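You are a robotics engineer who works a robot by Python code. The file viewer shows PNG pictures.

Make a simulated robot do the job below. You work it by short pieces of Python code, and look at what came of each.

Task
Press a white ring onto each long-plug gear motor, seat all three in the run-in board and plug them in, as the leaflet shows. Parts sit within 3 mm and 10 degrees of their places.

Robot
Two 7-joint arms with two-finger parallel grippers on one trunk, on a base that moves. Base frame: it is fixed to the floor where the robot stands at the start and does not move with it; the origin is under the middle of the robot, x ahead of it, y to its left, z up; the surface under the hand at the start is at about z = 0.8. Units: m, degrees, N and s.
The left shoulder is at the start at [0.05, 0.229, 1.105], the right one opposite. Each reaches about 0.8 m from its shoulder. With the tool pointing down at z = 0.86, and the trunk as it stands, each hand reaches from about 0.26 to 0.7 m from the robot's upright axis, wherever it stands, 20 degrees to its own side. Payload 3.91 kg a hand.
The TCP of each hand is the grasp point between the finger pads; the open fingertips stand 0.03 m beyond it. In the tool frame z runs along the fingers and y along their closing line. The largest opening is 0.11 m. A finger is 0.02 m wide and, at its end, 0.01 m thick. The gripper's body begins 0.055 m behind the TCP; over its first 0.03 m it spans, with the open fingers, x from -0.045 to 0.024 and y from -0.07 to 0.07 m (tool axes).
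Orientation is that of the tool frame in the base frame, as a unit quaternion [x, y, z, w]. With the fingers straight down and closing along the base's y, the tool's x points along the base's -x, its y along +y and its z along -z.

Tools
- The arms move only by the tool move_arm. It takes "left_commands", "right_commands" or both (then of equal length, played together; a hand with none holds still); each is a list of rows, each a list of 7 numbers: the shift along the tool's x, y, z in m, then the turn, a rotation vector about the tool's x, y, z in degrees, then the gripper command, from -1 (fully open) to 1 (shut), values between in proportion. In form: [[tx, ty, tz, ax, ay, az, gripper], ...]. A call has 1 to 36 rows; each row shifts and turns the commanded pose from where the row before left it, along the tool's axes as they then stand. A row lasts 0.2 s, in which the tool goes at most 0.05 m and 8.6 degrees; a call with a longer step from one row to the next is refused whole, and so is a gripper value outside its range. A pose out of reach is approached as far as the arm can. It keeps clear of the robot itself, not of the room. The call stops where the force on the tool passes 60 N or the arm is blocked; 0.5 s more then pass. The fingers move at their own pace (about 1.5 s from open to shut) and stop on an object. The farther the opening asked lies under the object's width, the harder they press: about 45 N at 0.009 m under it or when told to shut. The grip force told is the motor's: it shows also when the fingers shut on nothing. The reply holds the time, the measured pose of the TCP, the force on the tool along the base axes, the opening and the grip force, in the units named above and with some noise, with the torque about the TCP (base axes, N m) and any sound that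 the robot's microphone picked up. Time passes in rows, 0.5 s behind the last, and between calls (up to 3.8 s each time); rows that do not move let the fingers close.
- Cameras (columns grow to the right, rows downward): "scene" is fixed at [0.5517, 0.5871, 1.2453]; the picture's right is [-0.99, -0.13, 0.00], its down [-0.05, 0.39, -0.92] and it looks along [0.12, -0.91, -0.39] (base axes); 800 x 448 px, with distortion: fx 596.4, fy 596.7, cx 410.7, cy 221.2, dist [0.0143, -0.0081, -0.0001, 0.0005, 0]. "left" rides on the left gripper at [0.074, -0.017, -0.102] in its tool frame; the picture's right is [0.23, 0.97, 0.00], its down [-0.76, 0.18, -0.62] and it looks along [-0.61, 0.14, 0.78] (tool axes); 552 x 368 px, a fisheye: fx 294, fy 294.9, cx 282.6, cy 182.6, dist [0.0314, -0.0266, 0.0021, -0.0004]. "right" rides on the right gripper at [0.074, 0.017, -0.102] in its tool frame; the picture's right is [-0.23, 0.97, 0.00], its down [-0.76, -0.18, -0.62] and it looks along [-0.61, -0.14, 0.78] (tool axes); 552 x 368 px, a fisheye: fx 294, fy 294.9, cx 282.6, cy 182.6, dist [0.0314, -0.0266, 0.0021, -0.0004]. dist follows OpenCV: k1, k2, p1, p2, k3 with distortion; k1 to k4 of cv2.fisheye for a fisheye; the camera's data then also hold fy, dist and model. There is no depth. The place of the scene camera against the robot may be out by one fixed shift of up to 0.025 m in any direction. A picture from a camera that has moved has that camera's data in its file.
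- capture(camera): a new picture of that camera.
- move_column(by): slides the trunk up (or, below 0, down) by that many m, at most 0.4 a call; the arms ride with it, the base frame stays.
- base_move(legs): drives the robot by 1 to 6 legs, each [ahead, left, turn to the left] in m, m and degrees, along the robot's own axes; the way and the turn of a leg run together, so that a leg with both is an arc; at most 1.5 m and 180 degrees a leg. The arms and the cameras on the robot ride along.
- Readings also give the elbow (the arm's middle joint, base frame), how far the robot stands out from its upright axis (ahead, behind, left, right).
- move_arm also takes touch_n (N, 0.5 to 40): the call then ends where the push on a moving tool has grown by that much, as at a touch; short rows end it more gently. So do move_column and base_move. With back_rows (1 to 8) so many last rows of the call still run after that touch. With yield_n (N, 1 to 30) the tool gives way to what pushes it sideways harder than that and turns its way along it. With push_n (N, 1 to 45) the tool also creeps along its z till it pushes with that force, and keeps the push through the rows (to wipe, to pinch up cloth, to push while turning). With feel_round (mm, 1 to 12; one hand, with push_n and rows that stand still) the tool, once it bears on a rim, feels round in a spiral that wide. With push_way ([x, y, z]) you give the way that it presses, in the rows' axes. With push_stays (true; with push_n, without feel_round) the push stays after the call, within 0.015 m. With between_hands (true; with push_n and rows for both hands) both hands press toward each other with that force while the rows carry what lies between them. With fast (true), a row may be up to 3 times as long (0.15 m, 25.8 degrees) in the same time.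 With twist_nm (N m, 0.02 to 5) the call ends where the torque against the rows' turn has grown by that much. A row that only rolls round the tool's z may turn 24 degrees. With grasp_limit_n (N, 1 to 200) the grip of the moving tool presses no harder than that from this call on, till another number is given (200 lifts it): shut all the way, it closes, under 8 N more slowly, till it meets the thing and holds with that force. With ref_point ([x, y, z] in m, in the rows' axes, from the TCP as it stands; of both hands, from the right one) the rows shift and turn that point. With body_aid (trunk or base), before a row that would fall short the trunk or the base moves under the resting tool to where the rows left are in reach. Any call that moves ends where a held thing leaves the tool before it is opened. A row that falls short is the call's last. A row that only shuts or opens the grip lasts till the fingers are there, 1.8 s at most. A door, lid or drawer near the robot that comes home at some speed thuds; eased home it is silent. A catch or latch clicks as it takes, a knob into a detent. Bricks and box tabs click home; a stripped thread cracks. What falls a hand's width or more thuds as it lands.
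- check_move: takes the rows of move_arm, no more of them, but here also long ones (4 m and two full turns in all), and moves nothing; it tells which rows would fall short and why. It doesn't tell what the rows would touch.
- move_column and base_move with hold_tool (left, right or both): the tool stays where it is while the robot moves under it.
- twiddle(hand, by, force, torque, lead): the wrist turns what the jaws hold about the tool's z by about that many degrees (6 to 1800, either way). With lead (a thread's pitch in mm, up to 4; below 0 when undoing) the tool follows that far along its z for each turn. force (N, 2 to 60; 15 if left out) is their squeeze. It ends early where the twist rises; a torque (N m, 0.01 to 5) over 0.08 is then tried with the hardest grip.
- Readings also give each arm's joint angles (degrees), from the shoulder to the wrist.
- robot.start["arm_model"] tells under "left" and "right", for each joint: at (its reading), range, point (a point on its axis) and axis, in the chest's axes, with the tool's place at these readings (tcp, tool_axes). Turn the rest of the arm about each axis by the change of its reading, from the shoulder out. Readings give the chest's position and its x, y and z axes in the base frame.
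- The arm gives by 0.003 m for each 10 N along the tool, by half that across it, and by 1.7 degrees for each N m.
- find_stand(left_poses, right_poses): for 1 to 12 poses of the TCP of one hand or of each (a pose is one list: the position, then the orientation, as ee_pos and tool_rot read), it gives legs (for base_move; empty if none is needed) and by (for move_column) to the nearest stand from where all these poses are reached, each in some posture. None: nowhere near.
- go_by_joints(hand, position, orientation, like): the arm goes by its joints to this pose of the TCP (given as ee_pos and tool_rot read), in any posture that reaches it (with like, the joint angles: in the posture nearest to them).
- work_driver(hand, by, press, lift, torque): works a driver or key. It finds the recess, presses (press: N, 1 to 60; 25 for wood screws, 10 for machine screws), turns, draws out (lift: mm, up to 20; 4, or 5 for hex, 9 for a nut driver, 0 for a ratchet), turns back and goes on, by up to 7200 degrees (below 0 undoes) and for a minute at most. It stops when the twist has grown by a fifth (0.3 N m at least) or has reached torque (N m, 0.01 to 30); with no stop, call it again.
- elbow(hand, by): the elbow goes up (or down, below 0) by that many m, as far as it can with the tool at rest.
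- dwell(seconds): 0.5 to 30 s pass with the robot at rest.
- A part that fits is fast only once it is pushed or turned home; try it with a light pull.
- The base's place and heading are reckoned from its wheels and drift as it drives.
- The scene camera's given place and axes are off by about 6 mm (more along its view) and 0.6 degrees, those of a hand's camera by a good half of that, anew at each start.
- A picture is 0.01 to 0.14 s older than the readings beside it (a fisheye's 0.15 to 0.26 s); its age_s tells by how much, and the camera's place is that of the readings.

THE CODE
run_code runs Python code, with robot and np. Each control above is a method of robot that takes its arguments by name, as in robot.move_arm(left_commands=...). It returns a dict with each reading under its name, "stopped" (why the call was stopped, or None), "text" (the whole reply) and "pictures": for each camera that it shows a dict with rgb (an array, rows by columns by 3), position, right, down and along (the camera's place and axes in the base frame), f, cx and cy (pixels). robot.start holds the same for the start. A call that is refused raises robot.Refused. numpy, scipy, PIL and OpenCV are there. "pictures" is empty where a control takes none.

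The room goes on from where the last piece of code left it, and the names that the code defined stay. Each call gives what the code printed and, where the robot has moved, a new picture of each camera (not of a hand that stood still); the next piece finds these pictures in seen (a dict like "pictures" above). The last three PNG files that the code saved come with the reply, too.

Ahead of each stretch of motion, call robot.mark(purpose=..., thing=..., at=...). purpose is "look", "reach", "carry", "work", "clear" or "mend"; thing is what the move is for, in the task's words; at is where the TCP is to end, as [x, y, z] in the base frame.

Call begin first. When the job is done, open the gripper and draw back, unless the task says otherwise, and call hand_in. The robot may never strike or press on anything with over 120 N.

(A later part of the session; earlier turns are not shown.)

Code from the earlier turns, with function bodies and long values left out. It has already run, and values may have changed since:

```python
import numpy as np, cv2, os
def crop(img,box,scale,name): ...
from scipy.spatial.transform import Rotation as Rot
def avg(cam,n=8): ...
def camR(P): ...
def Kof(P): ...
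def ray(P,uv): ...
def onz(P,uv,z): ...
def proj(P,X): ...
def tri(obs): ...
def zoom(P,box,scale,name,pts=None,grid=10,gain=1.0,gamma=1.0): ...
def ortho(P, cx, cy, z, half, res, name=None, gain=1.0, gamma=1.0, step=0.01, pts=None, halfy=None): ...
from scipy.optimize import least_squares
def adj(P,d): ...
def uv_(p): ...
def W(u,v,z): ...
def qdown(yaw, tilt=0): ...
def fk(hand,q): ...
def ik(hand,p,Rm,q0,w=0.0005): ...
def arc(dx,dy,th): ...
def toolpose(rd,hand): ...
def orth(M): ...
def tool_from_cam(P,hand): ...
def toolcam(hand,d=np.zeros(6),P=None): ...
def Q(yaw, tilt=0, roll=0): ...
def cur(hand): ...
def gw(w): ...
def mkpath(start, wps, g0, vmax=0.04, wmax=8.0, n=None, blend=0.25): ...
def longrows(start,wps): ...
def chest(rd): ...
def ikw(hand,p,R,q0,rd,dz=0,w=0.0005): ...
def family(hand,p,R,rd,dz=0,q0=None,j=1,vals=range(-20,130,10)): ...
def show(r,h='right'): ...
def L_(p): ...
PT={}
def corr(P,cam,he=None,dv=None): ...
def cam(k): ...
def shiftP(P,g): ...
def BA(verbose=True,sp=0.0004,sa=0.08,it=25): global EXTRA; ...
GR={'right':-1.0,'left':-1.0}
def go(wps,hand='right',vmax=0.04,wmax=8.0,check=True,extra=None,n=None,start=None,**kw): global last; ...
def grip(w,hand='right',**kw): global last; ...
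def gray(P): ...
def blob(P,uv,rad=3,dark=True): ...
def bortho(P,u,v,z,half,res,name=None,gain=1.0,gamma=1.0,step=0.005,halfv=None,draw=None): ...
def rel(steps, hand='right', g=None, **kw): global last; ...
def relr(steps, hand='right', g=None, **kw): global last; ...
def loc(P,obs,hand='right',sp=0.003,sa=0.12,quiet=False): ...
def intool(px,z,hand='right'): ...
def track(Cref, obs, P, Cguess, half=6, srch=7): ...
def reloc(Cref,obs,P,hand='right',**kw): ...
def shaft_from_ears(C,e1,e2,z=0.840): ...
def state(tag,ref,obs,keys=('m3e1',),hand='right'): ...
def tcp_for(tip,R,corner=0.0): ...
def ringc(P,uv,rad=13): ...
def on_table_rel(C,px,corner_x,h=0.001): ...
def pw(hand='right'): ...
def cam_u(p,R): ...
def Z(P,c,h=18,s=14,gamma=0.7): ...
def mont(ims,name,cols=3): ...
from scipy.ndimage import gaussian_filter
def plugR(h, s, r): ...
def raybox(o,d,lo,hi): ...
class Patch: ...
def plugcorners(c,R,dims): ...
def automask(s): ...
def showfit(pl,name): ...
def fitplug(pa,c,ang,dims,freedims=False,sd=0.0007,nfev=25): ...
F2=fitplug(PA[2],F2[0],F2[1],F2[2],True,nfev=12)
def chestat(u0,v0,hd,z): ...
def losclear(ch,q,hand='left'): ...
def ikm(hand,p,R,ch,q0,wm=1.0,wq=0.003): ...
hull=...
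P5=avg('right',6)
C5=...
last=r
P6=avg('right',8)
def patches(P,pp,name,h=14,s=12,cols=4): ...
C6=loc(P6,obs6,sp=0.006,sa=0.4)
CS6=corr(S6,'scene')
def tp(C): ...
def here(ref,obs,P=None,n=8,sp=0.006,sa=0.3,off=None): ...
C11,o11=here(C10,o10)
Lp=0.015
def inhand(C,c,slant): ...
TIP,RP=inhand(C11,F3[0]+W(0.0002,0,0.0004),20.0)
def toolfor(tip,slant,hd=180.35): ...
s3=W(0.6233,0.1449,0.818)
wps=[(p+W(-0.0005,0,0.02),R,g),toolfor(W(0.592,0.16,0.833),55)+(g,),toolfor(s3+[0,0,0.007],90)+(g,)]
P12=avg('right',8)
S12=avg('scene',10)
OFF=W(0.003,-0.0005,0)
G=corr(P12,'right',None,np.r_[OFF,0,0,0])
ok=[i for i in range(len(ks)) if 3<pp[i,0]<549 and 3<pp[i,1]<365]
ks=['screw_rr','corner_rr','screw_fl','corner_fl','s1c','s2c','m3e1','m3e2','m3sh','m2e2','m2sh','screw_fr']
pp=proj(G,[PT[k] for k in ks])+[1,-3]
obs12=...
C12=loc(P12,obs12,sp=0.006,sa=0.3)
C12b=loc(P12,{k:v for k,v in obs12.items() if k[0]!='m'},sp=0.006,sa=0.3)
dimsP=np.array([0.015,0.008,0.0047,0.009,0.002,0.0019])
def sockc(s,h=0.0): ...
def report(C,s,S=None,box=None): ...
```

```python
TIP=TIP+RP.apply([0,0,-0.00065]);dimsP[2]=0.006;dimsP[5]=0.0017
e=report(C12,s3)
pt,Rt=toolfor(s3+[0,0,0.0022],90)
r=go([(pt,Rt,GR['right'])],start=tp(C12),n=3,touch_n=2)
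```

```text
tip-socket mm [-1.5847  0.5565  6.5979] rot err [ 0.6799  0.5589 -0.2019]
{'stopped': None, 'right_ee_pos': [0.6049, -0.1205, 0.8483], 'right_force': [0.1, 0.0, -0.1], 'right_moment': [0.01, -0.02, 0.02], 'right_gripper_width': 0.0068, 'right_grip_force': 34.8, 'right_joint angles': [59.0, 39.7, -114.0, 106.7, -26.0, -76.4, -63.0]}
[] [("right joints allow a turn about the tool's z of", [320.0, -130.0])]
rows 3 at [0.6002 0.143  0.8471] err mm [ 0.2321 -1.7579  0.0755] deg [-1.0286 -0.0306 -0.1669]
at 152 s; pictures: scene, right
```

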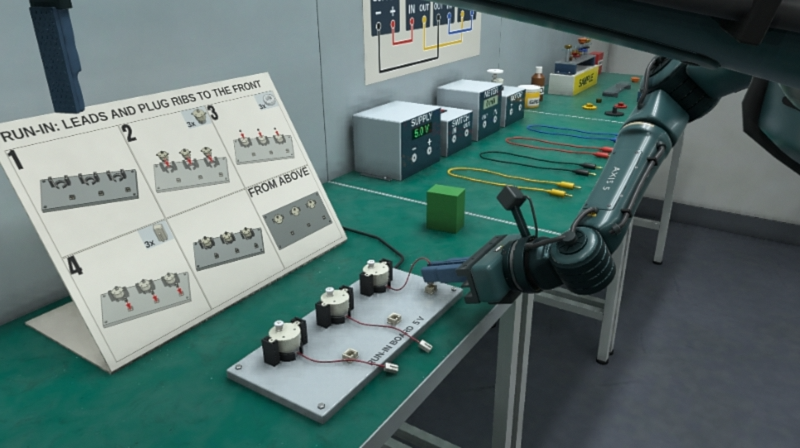

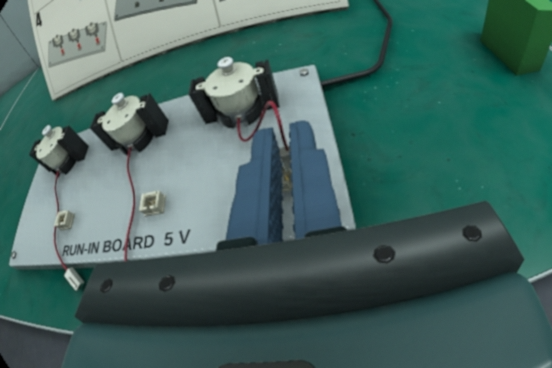

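```python
DV12=np.r_[C12['tool'][0]-corr(P12,'right')['tool'][0],np.degrees((tp(C12)[1]*tp(corr(P12,'right'))[1].inv()).as_rotvec())]
def here2(ref,obs,dv,n=8,sp=0.003,sa=0.15):
    P=avg('right',n);G=corr(P,'right',None,dv)
    def lc(o):
        ks=list(o);X=np.array([PT[k] for k in ks]);uv=np.array([o[k] for k in ks],float)
        def f(d): return np.r_[((proj(corr(P,'right',None,dv+d),X).reshape(-1,2)-uv)/0.3).ravel(),d[:3]/sp,d[3:]/sa]
        s=least_squares(f,np.zeros(6),x_scale=[.001]*3+[.1]*3,loss='soft_l1',f_scale=2)
        C=corr(P,'right',None,dv+s.x);return C,s.x,np.sqrt(((proj(C,X).reshape(-1,2)-uv)**2).mean())
    o=track(ref,obs,P,G,srch=9);G,_,_=lc(o);o=track(ref,obs,P,G,srch=3);C,d,e=lc(o)
    print(len(o),'of',len(obs),'rms %.2f'%e,'d',uv_(d[:3])*1000,d[3:],'TRUE',uv_(C['tool'][0]));C['dv']=dv+d;return C,o
obs12b={k:tuple(proj(C12,PT[k])) if k[0]=='m' else v for k,v in obs12.items()}
C13,o13=here2(C12,obs12b,DV12);S13=avg('scene',10)
e=report(C13,s3,S13)
```

```text
10 of 11 rms 0.27 d [0.1424 0.0114 2.1945] [-0.6018 -0.2862  0.1562] TRUE [0.6015 0.1427 0.8482]
tip-socket mm [ 1.6294 -2.378   3.4805] rot err [-0.6314 -0.2851 -0.1524]
at 152 s; pictures: m.png
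```

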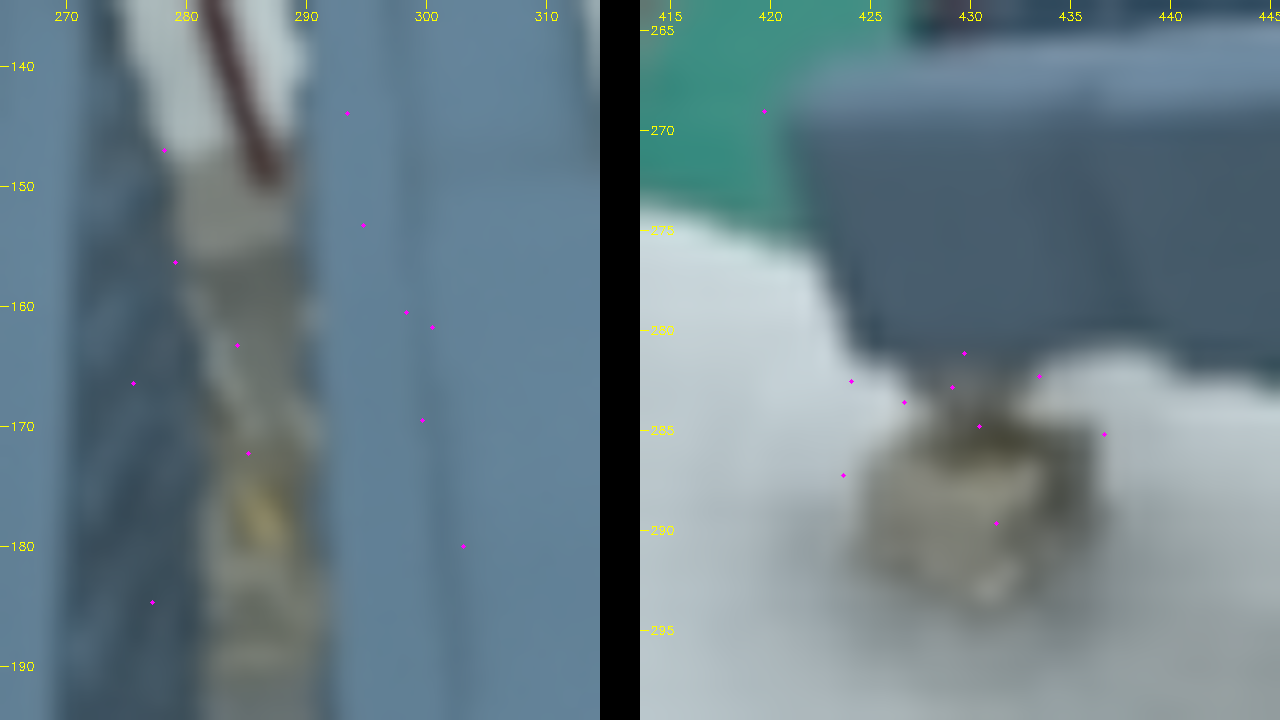

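```python
r=relr([(-0.0008,0.0012,-0.0007),(-0.0008,0.0012,-0.0007)])
for _ in range(3): robot.capture(camera='right')
C14,o14=here2(C13,o13,C13['dv'],sa=0.3);S14=avg('scene',10)
e=report(C14,s3,S14)
```

```text
{'stopped': None, 'right_ee_pos': [0.6039, -0.117, 0.848], 'right_force': [0.3, -0.2, -0.3], 'right_moment': [0.03, 0.03, 0.01], 'right_gripper_width': 0.0068, 'right_grip_force': 34.5, 'right_joint angles': [58.7, 39.2, -114.0, 106.8, -26.0, -77.1, -63.1]}
[] [("right joints allow a turn about the tool's z of", [320.0, -130.0])]
at [0.5984 0.1472 0.8478] moved mm [-1.8318  4.2279  0.672 ] deg [ 0.0636 -0.2073  0.0481]
10 of 10 rms 0.22 d [-0.1185 -1.4127 -3.0603] [-0.0548 -0.2566 -0.0331] TRUE [0.5995 0.1456 0.8458]
tip-socket mm [-0.1055  0.4989  1.2825] rot err [-0.5095 -0.7485 -0.1422]
at 153 s; pictures: scene, right, m.png
```

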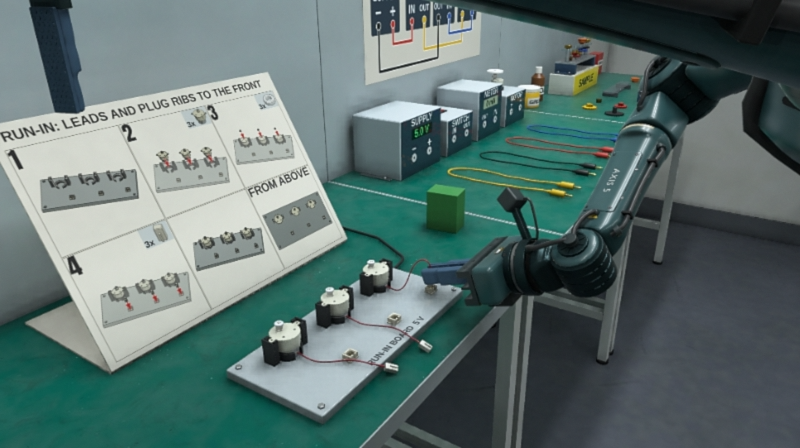

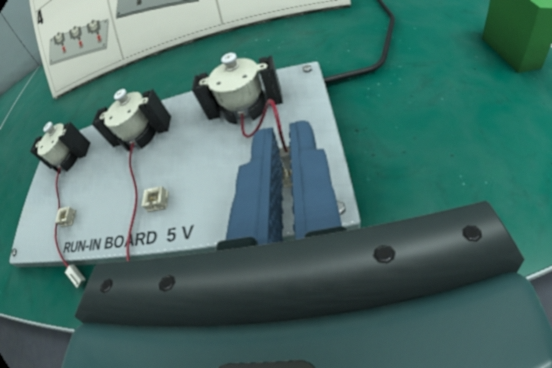

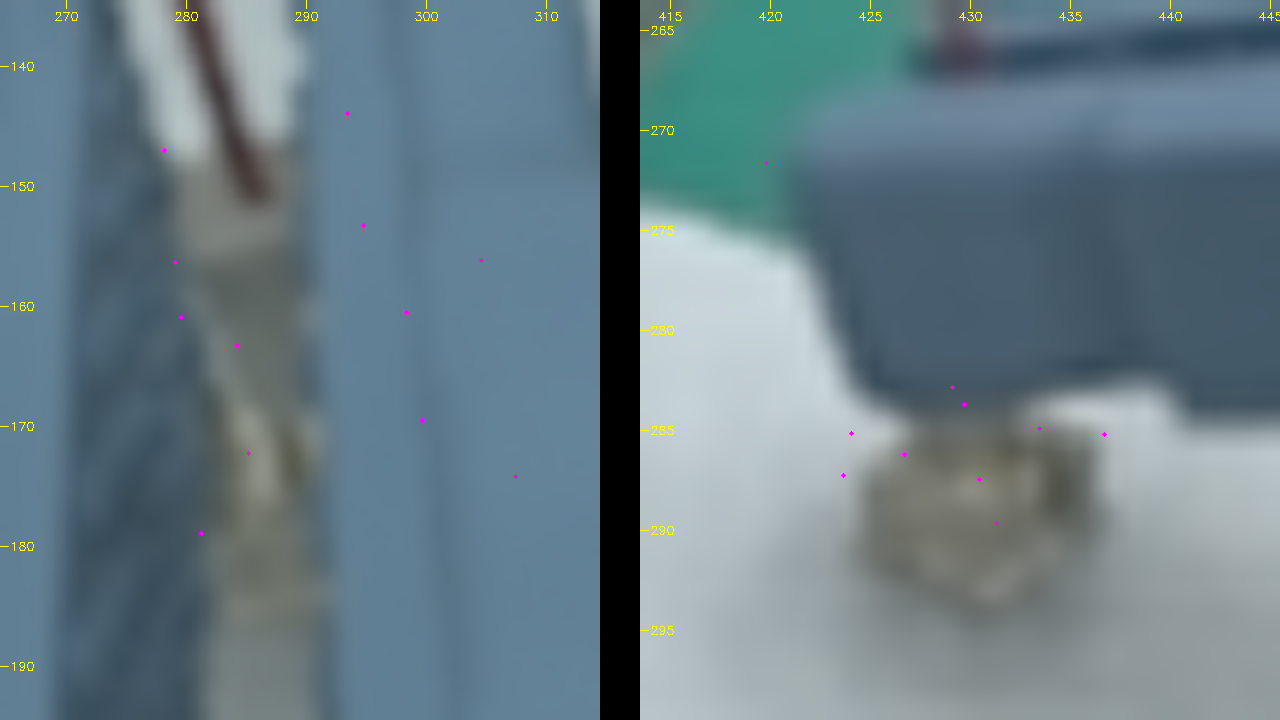

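```python
robot.mark(purpose='work',thing='plug of motor 3',at=L_(toolfor(s3+[0,0,-0.006],90)[0]))
r=relr([(0,0,0)]*8,push_n=6,push_way=pw('right'));print([l for l in r['text'].split('\n') if 'heard' in l or 'push' in l or 'sound' in l])
for _ in range(3): robot.capture(camera='right')
C15,o15=here2(C14,o14,C14['dv'],sa=0.3);S15=avg('scene',10)
e=report(C15,s3,S15)
```

```text
{'stopped': None, 'right_ee_pos': [0.6024, -0.1164, 0.8409], 'right_force': [-3.0, -0.5, 5.6], 'right_moment': [-0.02, -0.04, -0.07], 'right_gripper_width': 0.0068, 'right_grip_force': 34.1, 'right_joint angles': [57.7, 38.7, -114.1, 105.3, -27.1, -76.9, -62.2]}
['heard: snap'] [('left_mean force', [0.25, -0.12, -0.22]), ('right_mean force', [-1.88, -0.94, 3.09]), ("right joints allow a turn about the tool's z of", [320.0, -130.0]), ('heard', 'snap')]
at [0.5962 0.1454 0.8401] moved mm [-2.1336 -1.8189 -7.7278] deg [-0.0696 -0.236  -0.1337]
['heard: snap']
9 of 10 rms 0.20 d [1.2738 1.3419 0.4913] [-0.0144 -0.2572  0.0701] TRUE [0.5986 0.1451 0.8386]
tip-socket mm [-0.7463  0.006  -5.7568] rot err [-0.4841 -1.2231 -0.2107]
at 155 s; pictures: scene, right, m.png
```

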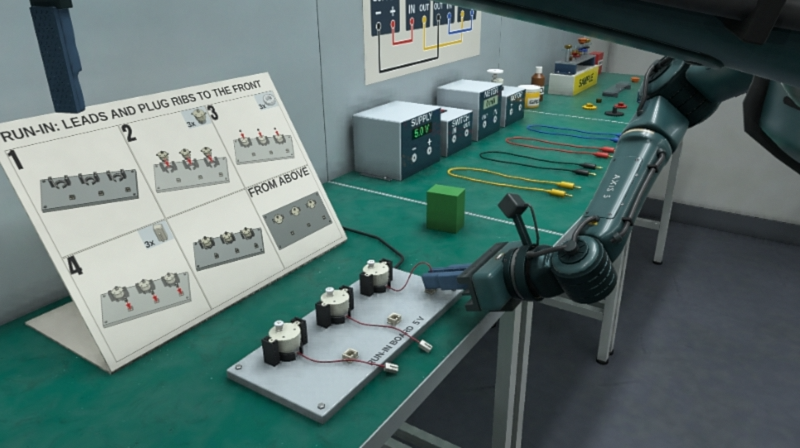

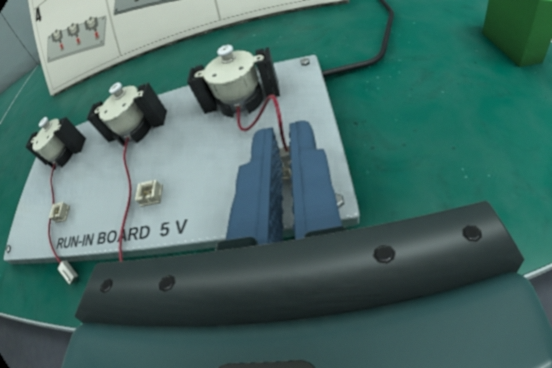

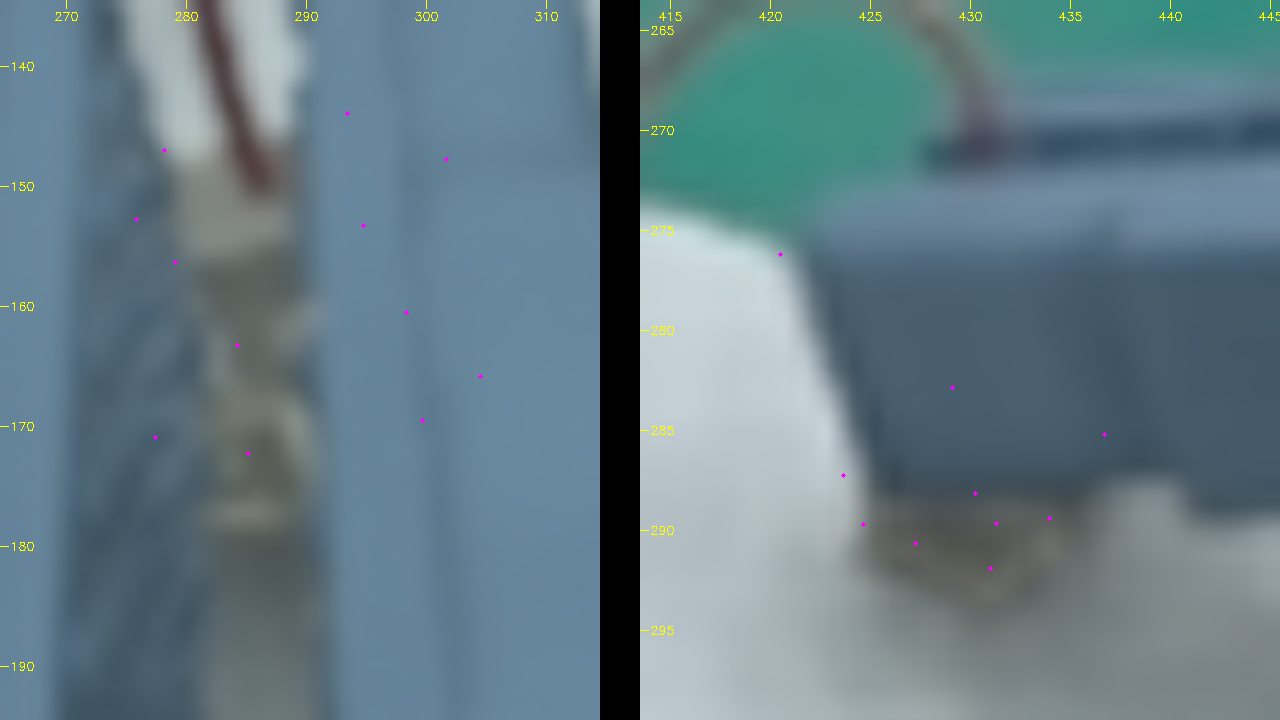

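```python
r=relr([(-0.0002,0,0.001)]*4+[(0,0,0)]*3)
C16,o16=here2(C15,o15,C15['dv'],sa=0.3);e=report(C16,s3)
```

```text
{'stopped': None, 'right_ee_pos': [0.6026, -0.1165, 0.8412], 'right_force': [2.3, -3.7, -4.1], 'right_moment': [-0.03, -0.02, -0.04], 'right_gripper_width': 0.0068, 'right_grip_force': 35.0, 'right_joint angles': [57.9, 38.8, -114.0, 105.7, -26.5, -76.9, -62.7]}
[] [('left_mean force', [0.04, 0.01, 0.28]), ('right_mean force', [1.58, -3.82, -3.31]), ("right joints allow a turn about the tool's z of", [320.0, -130.0])]
at [0.5968 0.1466 0.8397] moved mm [ 0.5747  1.2214 -0.3442] deg [-0.071   0.4262 -0.0309]
9 of 9 rms 0.24 d [-0.3556 -1.3517  0.3514] [ 0.0584 -0.1076 -0.0233] TRUE [0.5989 0.1449 0.8386]
tip-socket mm [-0.6902 -0.133  -5.8966] rot err [-0.4581 -0.8697 -0.2604]
at 157 s; pictures: scene
```

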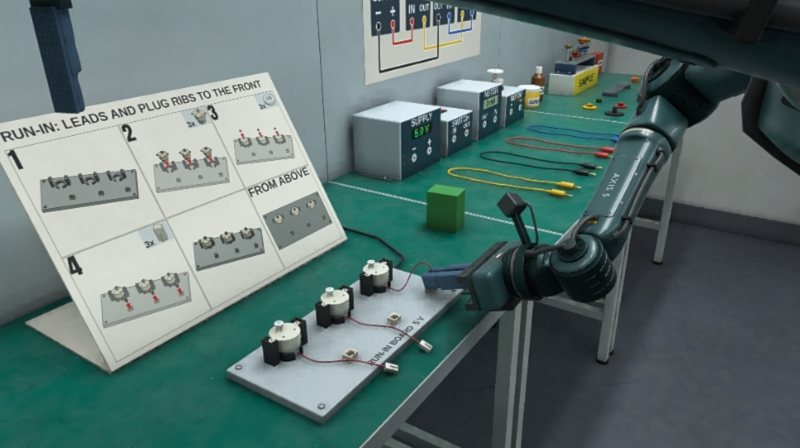

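```python
robot.mark(purpose='clear',thing='plug of motor 3',at=L_(W(0.575,0.145,0.85)))
r=relr([(0.0006,-0.0007,-0.0014),(0,0,0),(0,0,0),(0,0,0)],g=[1.0,gw(0.017),gw(0.017),gw(0.017)])
C17,o17=here2(C16,o16,C16['dv'],sa=0.3);print(last['right_gripper_width'])
zoom(C17,(240,110,340,200),9,'z.png',gamma=0.8)
```

```text
{'stopped': None, 'right_ee_pos': [0.6025, -0.1166, 0.8412], 'right_force': [-0.1, 0.5, 0.3], 'right_moment': [-0.01, 0.0, 0.01], 'right_gripper_width': 0.0167, 'right_grip_force': 0.1, 'right_joint angles': [58.0, 39.0, -114.1, 105.6, -26.8, -76.3, -62.6]}
[] [('left_mean force', [0.04, 0.21, -0.01]), ('right_mean force', [0.23, 0.24, -0.09]), ("right joints allow a turn about the tool's z of", [320.0, -130.0])]
at [0.597  0.1458 0.8407] moved mm [ 0.2311 -0.8592  0.9446] deg [0.011  0.0478 0.4634]
9 of 9 rms 0.24 d [-0.2842  1.0126 -1.1673] [-0.0361 -0.0972  0.0337] TRUE [0.5988 0.1451 0.8384]
0.0167
at 158 s; pictures: scene, right, z.png
```

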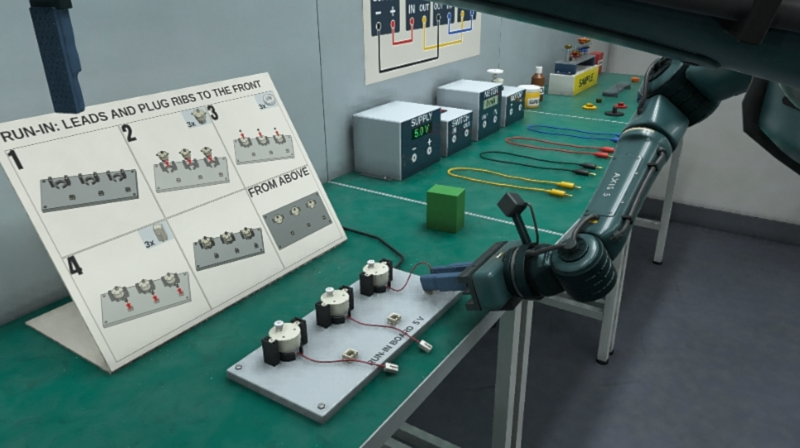

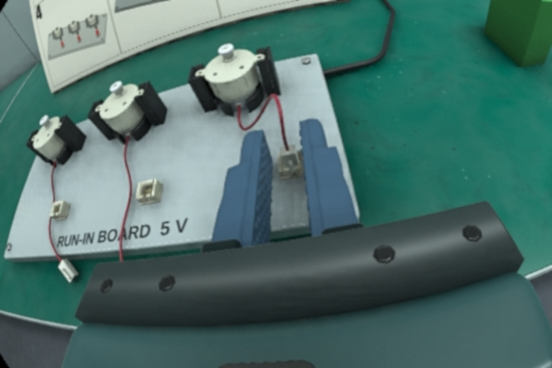

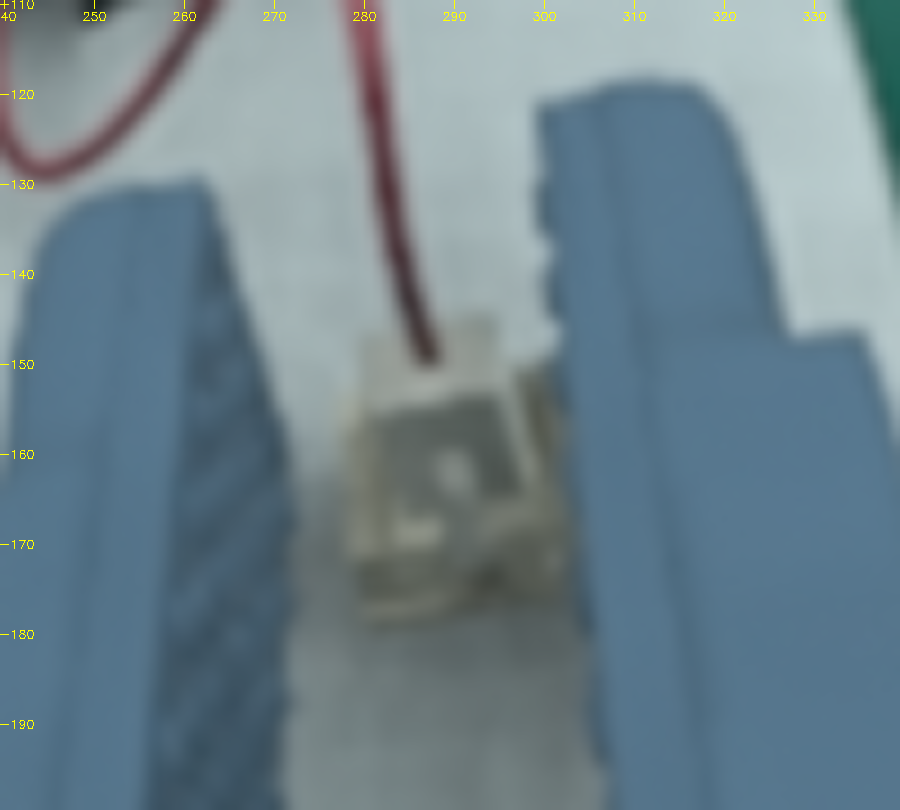

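```python
pa=[Patch(S15,corr(S15,'scene'),proj(CS6,F2[0]),12,mask=automask),Patch(C11,C11,proj(C11,F2[0]),18,mask=automask),Patch(P6,C6,proj(C6,F2[0]),15,mask=automask),Patch(P5,C5,proj(C5,F2[0]),13,mask=automask)]
dimsP=np.array([0.015,0.008,0.0058,0.009,0.002,0.0017])
F2=fitplug(pa,F2[0],F2[1],dimsP,False,nfev=12)
showfit([(s,F2[0],plugR(*F2[1]),F2[2],F2[3][i]) for i,s in enumerate(pa)],'f.png')
p,R=tp(C17);g=gw(0.017)
wps=[(p+W(-0.022,0,0.014),R,g),(W(0.572,0.22,0.868),Q(-180,-22),g),(W(0.5775,0.251,0.862),Q(-180),g),(W(0.5775,0.251,0.848),Q(-180),g)]
def trace(start,rows):
    pp_,RR_=start
    for row in rows:
        pp_=pp_+RR_.apply(row[:3]);RR_=RR_*Rot.from_rotvec(np.radians(row[3:6]));H=np.array([uv_(x) for x in pp_+RR_.apply(hull)])
        print(uv_(pp_),'finger far',H[2].round(4),'near',H[0].round(4),'body',H[4].round(3))
trace((p,R),mkpath((p,R),wps,g,vmax=0.018,wmax=7))
```

```text
c [0.5669 0.2512 0.8046] ang [-172.6945   18.6452   -1.5487] dims [15.   8.   5.8  9.   2.   1.7] low 0.7993957252808047 cost 1447 dp [[0.1, 0.0, -0.2], [0.1, 0.1, -0.1], [-0.2, -0.3, 0.3], [-0.0, 0.1, -0.1]]
[0.5949 0.1451 0.8408] finger far [0.6262 0.1754 0.8401] near [0.6196 0.1752 0.8212] body [0.527 0.214 0.816]
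[0.5859 0.1459 0.8467] finger far [0.6173 0.1762 0.8456] near [0.6104 0.176  0.8268] body [0.518 0.215 0.823]
[0.5782 0.1508 0.8525] finger far [0.6094 0.1811 0.8497] near [0.6015 0.1809 0.8313] body [0.509 0.22  0.832]
[0.5759 0.1599 0.8554] finger far [0.6067 0.1901 0.8495] near [0.597  0.1899 0.832 ] body [0.505 0.229 0.842]
[0.5752 0.1701 0.8576] finger far [0.6052 0.2003 0.8481] near [0.5935 0.2002 0.8318] body [0.504 0.24  0.853]
[0.5745 0.1804 0.8597] finger far [0.6033 0.2106 0.8468] near [0.5898 0.2105 0.8321] body [0.503 0.25  0.863]
[0.5739 0.1907 0.8619] finger far [0.601  0.2208 0.8457] near [0.5859 0.2207 0.8326] body [0.504 0.26  0.874]
[0.5732 0.201  0.864 ] finger far [0.5983 0.2311 0.8449] near [0.5818 0.231  0.8336] body [0.505 0.271 0.884]
[0.5726 0.2113 0.8661] finger far [0.5953 0.2413 0.8441] near [0.5776 0.2413 0.8349] body [0.507 0.281 0.894]
[0.5728 0.2213 0.8668] finger far [0.5928 0.2513 0.8424] near [0.5742 0.2513 0.8352] body [0.511 0.291 0.902]
[0.5739 0.2309 0.8659] finger far [0.591  0.2609 0.8393] near [0.5716 0.2609 0.8344] body [0.517 0.301 0.908]
[0.5756 0.2403 0.8641] finger far [0.5895 0.2703 0.8357] near [0.5697 0.2703 0.833 ] body [0.524 0.31  0.913]
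[0.5769 0.2475 0.8589] finger far [0.5882 0.2775 0.8293] near [0.5682 0.2775 0.8285] body [0.53  0.318 0.912]
[0.5775 0.2508 0.8523] finger far [0.5875 0.2808 0.8223] near [0.5675 0.2808 0.8223] body [0.532 0.321 0.907]
[0.5775 0.251  0.848 ] finger far [0.5875 0.281  0.818 ] near [0.5675 0.281  0.818 ] body [0.532 0.321 0.903]
at 158 s; pictures: f.png
```

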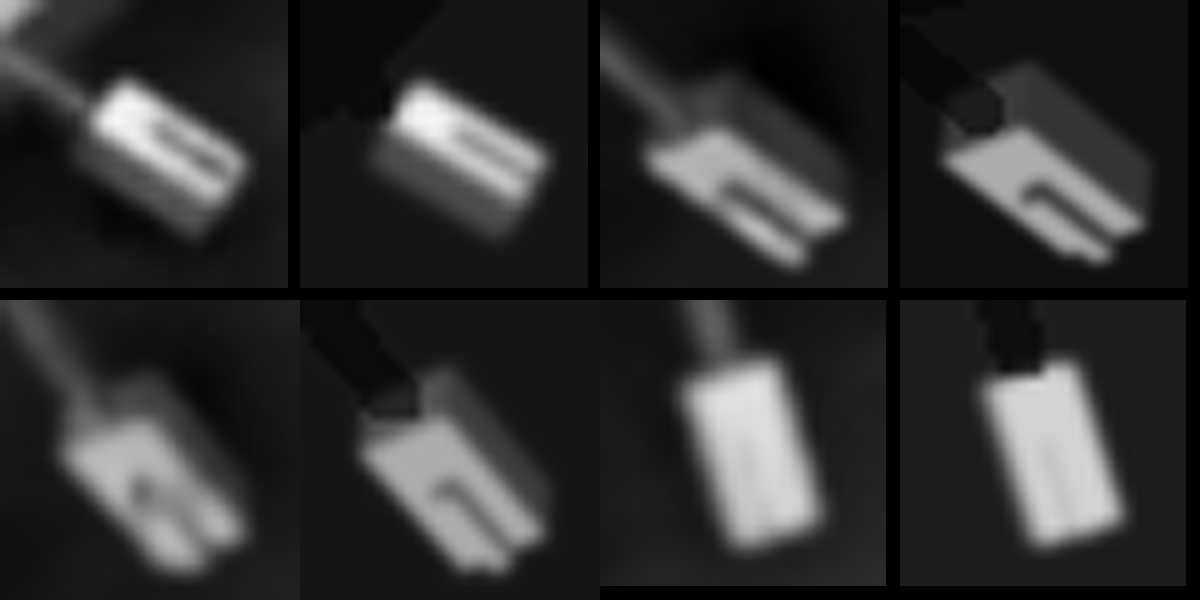

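```python
wps=[(p+W(-0.022,0,0.014),R,g),(W(0.572,0.22,0.868),Q(-180,-22),g),(W(0.577,0.2515,0.862),Q(-180),g),(W(0.577,0.2515,0.847),Q(-180),g)]
robot.mark(purpose='reach',thing='plug of motor 2',at=L_(W(0.5773,0.2515,0.8328)))
r=go(wps,start=(p,R),vmax=0.018,wmax=7)
```

```text
{'stopped': None, 'right_ee_pos': [0.6275, -0.0094, 0.8482], 'right_force': [0.4, -0.1, -0.3], 'right_moment': [-0.03, 0.04, -0.02], 'right_gripper_width': 0.0167, 'right_grip_force': 0.1, 'right_joint angles': [70.5, 20.5, -95.1, 85.5, 72.2, -77.6, -110.6]}
[] [("right joints allow a turn about the tool's z of", [320.0, -60.0])]
rows 15 at [0.5736 0.2548 0.8483] err mm [-3.444   3.2695  1.3359] deg [-0.3259  0.379  -0.1382]
at 161 s; pictures: scene, right
```

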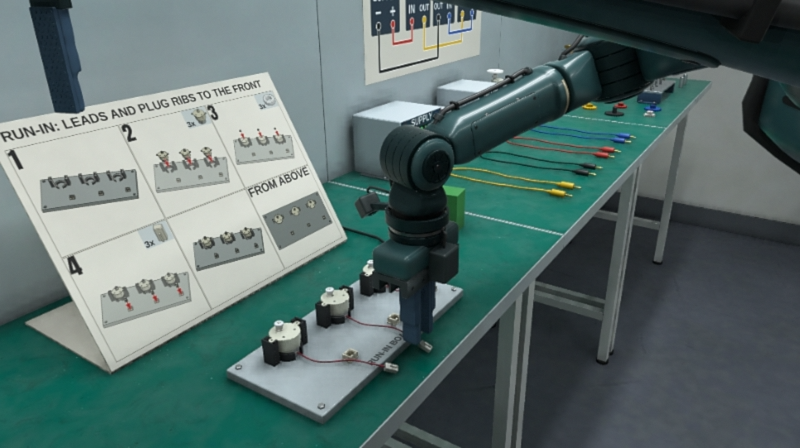

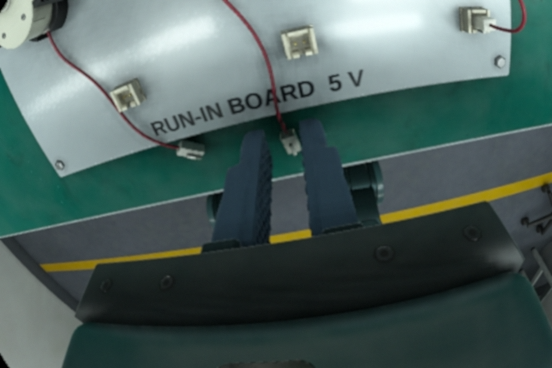

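```python
P18=avg('right',8);dv0=np.r_[W(0.003,-0.0005,0),0.15,-0.1,0];G=corr(P18,'right',None,dv0)
ks=['screw_fl','screw_fr','corner_fl','corner_fr','s1c','s2c']
pp=proj(G,[PT[k] for k in ks]);print(pp);patches(P18,pp,'m.png',21,10,3)
zoom(P18,(230,80,370,200),8,'z.png',gamma=0.8)
```

```text
[[ 60.7097 165.7668]
 [502.3502  63.0978]
 [ 61.38   177.7903]
 [511.3221  76.6639]
 [127.5011  98.2134]
 [303.889   44.2426]]
at 161 s; pictures: m.png, z.png
```

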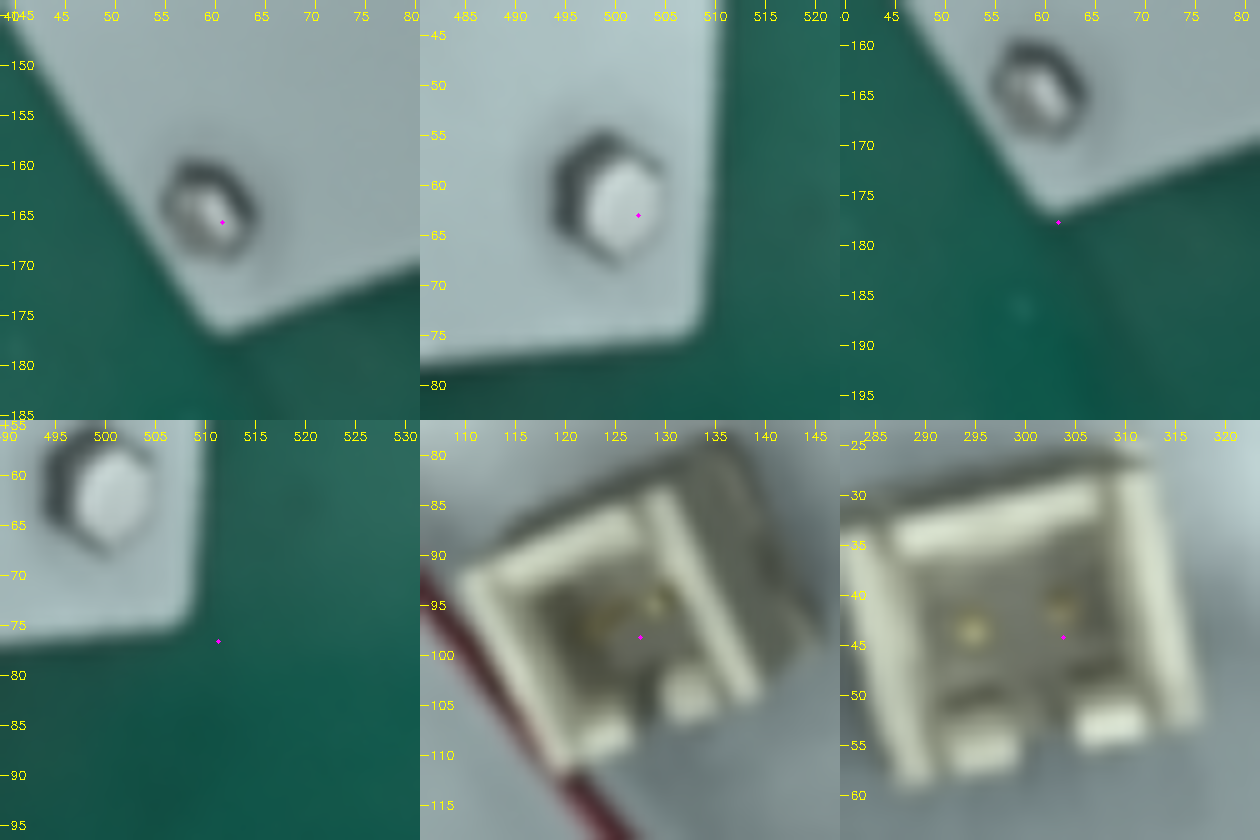

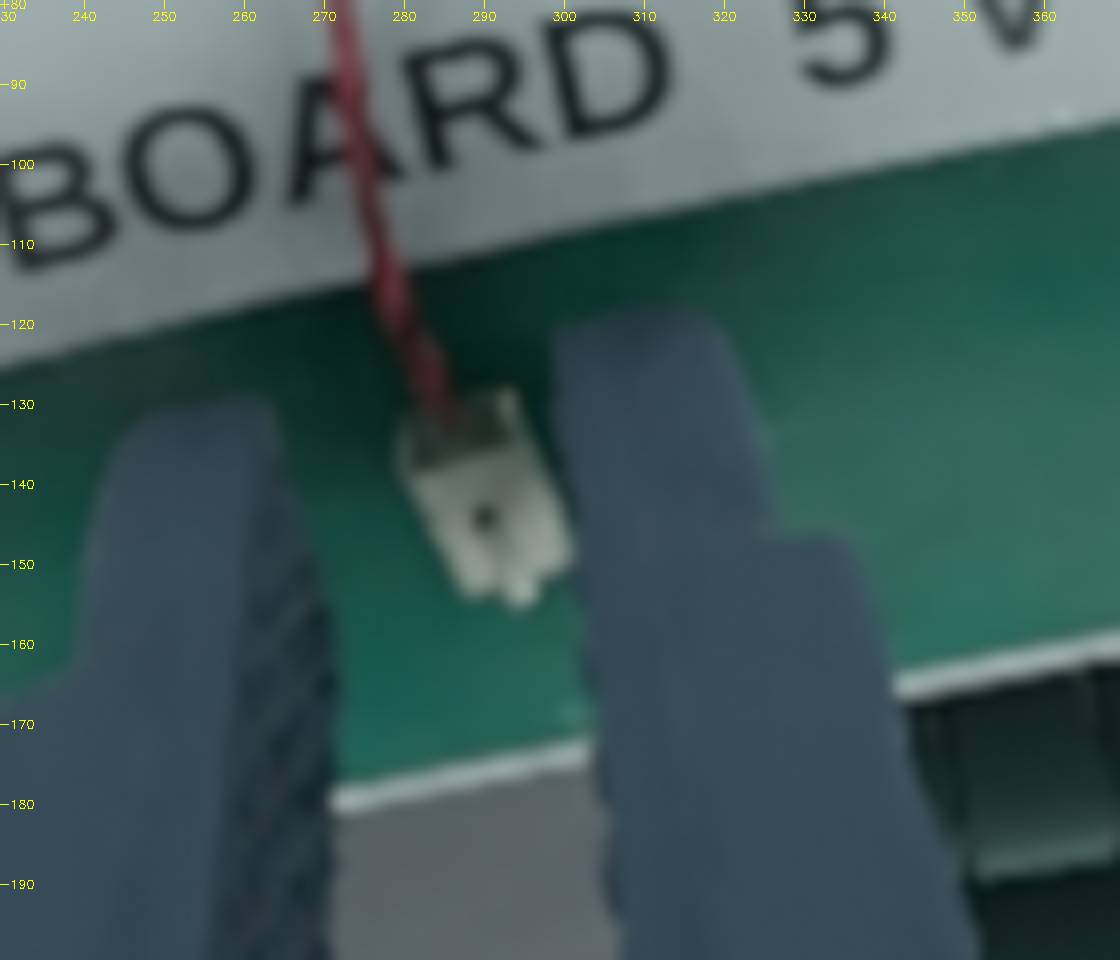

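```python
o18={'screw_fl':(59.2,164.9),'screw_fr':(500.7,62.2),'corner_fl':(60.4,177.9),'corner_fr':(508.6,75.4),'s1c':(124.7,97.6),'s2c':(299.75,43.15)}
C18=loc(P18,o18,sp=0.006,sa=0.3);p,R=tp(C18);print(uv_(p),uv_(np.degrees((R*Q(-180).inv()).as_rotvec())))
def dvof(C,P):
    G=corr(P,'right');return np.r_[C['tool'][0]-G['tool'][0],np.degrees((tp(C)[1]*tp(G)[1].inv()).as_rotvec())]
C18['dv']=dvof(C18,P18)
def edge(C,xs,y0,y1):
    im=C['rgbf'][...,0];out=[]
    for x in xs:
        col=im[y0:y1,x];g_=np.diff(gaussian_filter(col,0.8));k=np.argmin(g_);a,b,c=g_[k-1:k+2];y=y0+k+.5+0.5*(a-c)/(a-2*b+c)
        out.append(uv_(onz(C,(x,y),0.8105))[:2])
    return np.array(out)
print(edge(C18,(235,250,265,290,305,320),100,128))
print(proj(C18,plugcorners(F2[0],plugR(*F2[1]),dimsP)))
```

```text
dv mm [ 2.2804 -2.1395  0.3389] [ 0.1646 -0.1748 -0.0315] rms 0.39 {'screw_fr': (np.float64(-0.6), np.float64(-0.4)), 'corner_fl': (np.float64(-0.4), np.float64(-0.7)), 'corner_fr': (np.float64(0.7), np.float64(0.1))}
[0.5758 0.2526 0.8487] [-0.2318  0.1185 -0.1696]
[[0.5988 0.2729]
 [0.5879 0.2682]
 [0.588  0.26  ]
 [0.588  0.2468]
 [0.5882 0.239 ]
 [0.5882 0.2311]]
[[278.5009 131.8509]
 [280.0006 139.3864]
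 [291.9901 127.0053]
 [293.8176 134.4819]
 [287.1267 147.6858]
 [288.7081 155.0895]
 [299.7927 143.2786]
 [301.6511 150.6402]]
at 161 s; pictures: none, as the robot has not moved
```

```python
d=np.array([0.5771,0.2515,0.8332])-uv_(p);print(d)
r=relr([(d[0]*0.4,d[1]*0.7,d[2]*0.3),(d[0]*0.3,d[1]*0.3,d[2]*0.3),(d[0]*0.3,0,d[2]*0.25),(0,0,d[2]*0.15),(0,0,0),(0,0,0)])
for _ in range(3): robot.capture(camera='right')
C19,o19=here2(C18,o18,C18['dv'],sa=0.3);print(edge(C19,(240,255,275,295,310,325),112,140))
print(uv_(np.degrees((tp(C19)[1]*Q(-180).inv()).as_rotvec())))
zoom(C19,(240,100,340,200),9,'z.png',pts=proj(C19,plugcorners(F2[0],plugR(*F2[1]),dimsP)),gamma=0.7)
```

```text
[ 0.0013 -0.0011 -0.0155]
{'stopped': None, 'right_ee_pos': [0.6283, -0.0102, 0.8348], 'right_force': [-3.6, 0.9, 2.2], 'right_moment': [0.07, 0.07, 0.02], 'right_gripper_width': 0.0167, 'right_grip_force': 0.1, 'right_joint angles': [69.2, 20.0, -95.6, 83.6, 71.4, -76.1, -111.7]}
[] [('left_mean force', [0.12, -0.25, 0.21]), ('right_mean force', [-3.62, 1.65, 2.8]), ("right joints allow a turn about the tool's z of", [320.0, -60.0])]
at [0.5752 0.2525 0.8355] moved mm [  1.648   -2.2787 -12.7932] deg [0.0008 0.005  0.0604]
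6 of 6 rms 0.41 d [ 0.038   1.6725 -1.9566] [-0.0785 -0.1051  0.0397] TRUE [0.5775 0.252  0.8339]
Traceback (most recent call last):
  File "code140", line 4, in <module>
    C19,o19=here2(C18,o18,C18['dv'],sa=0.3);print(edge(C19,(240,255,275,295,310,325),112,140))
                                                  ~~~~^^^^^^^^^^^^^^^^^^^^^^^^^^^^^^^^^^^^^^^
  File "code139", line 9, in edge
    col=im[y0:y1,x];g_=np.diff(gaussian_filter(col,0.8));k=np.argmin(g_);a,b,c=g_[k-1:k+2];y=y0+k+.5+0.5*(a-c)/(a-2*b+c)
                                                                         ^^^^^
ValueError: not enough values to unpack (expected 3, got 2)
at 162 s; pictures: scene, right
```

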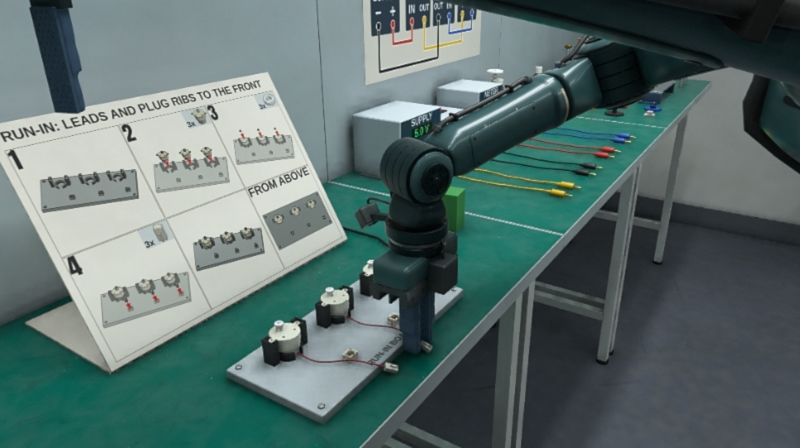

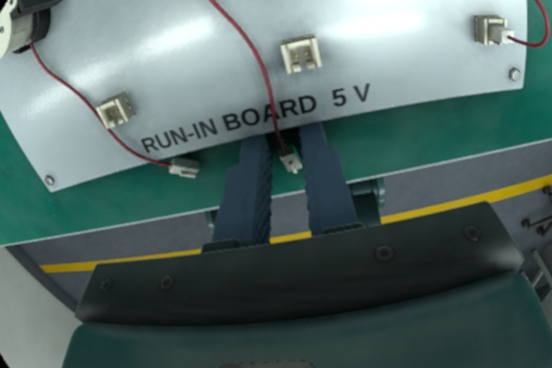

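```python
r=relr([(-0.0013,-0.0003,0),(0,0,0),(0,0,0)])
for _ in range(3): robot.capture(camera='right')
C20,o20=here2(C19,o19,C19['dv'],sa=0.3)
print(uv_(np.degrees((tp(C20)[1]*Q(-180).inv()).as_rotvec())))
zoom(C20,(240,100,340,200),9,'z.png',pts=proj(C20,plugcorners(F2[0],plugR(*F2[1]),dimsP)),gamma=0.7)
```

```text
{'stopped': None, 'right_ee_pos': [0.6277, -0.0121, 0.8332], 'right_force': [0.1, 0.5, 0.4], 'right_moment': [0.01, 0.03, 0.01], 'right_gripper_width': 0.0167, 'right_grip_force': 0.1, 'right_joint angles': [69.1, 20.2, -95.6, 83.9, 71.2, -76.0, -111.5]}
[] [('left_mean force', [0.08, -0.33, -0.28]), ('right_mean force', [0.23, 0.34, -0.26]), ("right joints allow a turn about the tool's z of", [320.0, -60.0])]
at [0.5734 0.2529 0.8336] moved mm [-1.8389  0.4042 -1.9569] deg [ 0.0005 -0.0438 -0.1585]
6 of 6 rms 0.42 d [ 1.7026 -1.9742  0.3985] [-0.0836 -0.1247  0.0843] TRUE [0.5774 0.2505 0.8324]
[-0.2809 -0.1969 -0.1451]
at 163 s; pictures: scene, z.png
```

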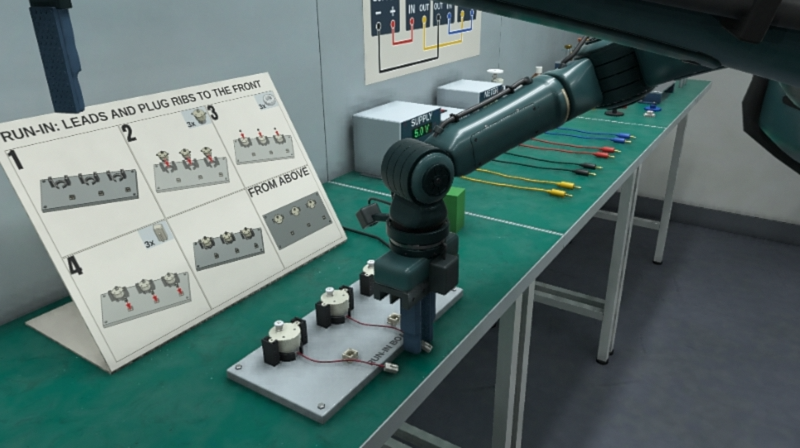

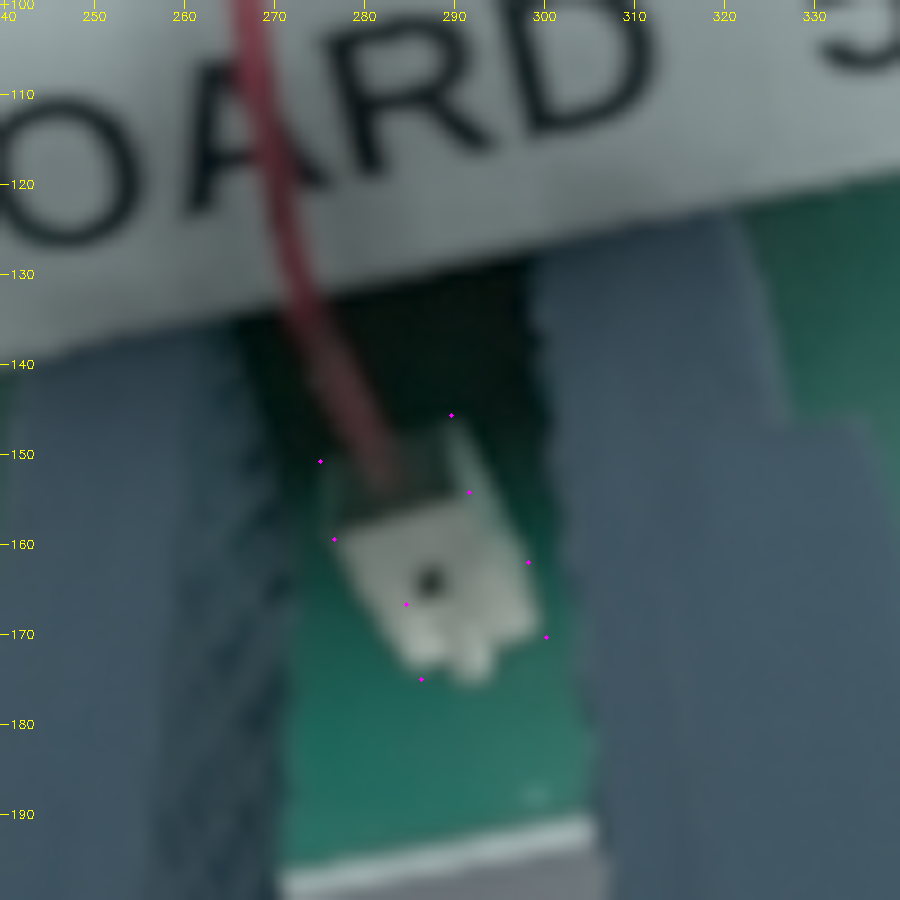

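```python
r=grip(0.0,grasp_limit_n=30)
```

```text
{'stopped': None, 'right_ee_pos': [0.6277, -0.012, 0.8332], 'right_force': [-0.5, -0.3, 0.4], 'right_moment': [0.0, 0.02, -0.02], 'right_gripper_width': 0.007, 'right_grip_force': 33.4, 'right_joint angles': [69.1, 20.2, -95.6, 83.9, 71.2, -76.0, -111.4]}
[] [('left_mean force', [0.18, 0.18, -0.17]), ('right_mean force', [-0.14, 0.03, -0.09]), ("right joints allow a turn about the tool's z of", [320.0, -60.0])]
at 164 s; pictures: scene, right
```

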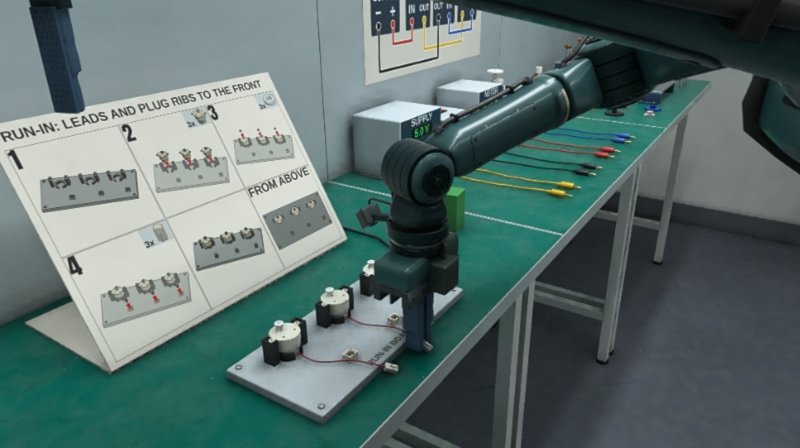

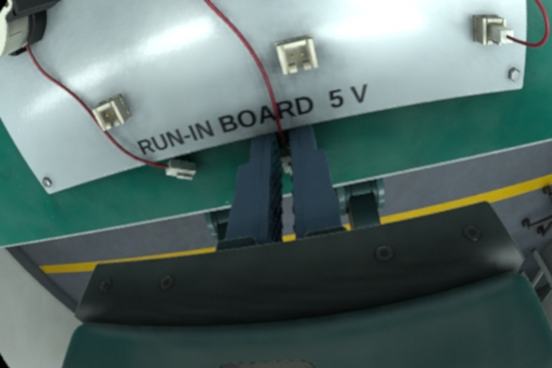

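```python
C21,o21=here2(C20,o20,C20['dv'],sa=0.3);S21=avg('scene',10);CS21=corr(S21,'scene')
TIP3,RP3=TIP.copy(),RP
TIP,RP=inhand(C21,F2[0],18.8);print(TIP3,TIP)
def heldc(C): 
    p,R=tp(C);Rp_=R*RP;return plugcorners(p+R.apply(TIP)-Rp_.apply([Lp/2,0,0]),Rp_,dimsP)
pc=heldc(C21)
a=zoom(C21,(265,135,305,180),14,None,pts=proj(C21,pc),gamma=0.7)
a2=zoom(C11,(265,135,305,180),14,None,pts=proj(C21,pc),gamma=0.7)
b=zoom(S21,(412,330,440,360),20,None,pts=proj(CS21,pc),gamma=0.7)
mont([a,a2,b],'m.png',3)
```

```text
6 of 6 rms 0.42 d [-0.2433  0.151   0.0581] [-0.1044 -0.061   0.0021] TRUE [0.5771 0.2507 0.8324]
[-0.017   0.      0.0312] [-0.0175  0.      0.0301]
at 164 s; pictures: m.png
```

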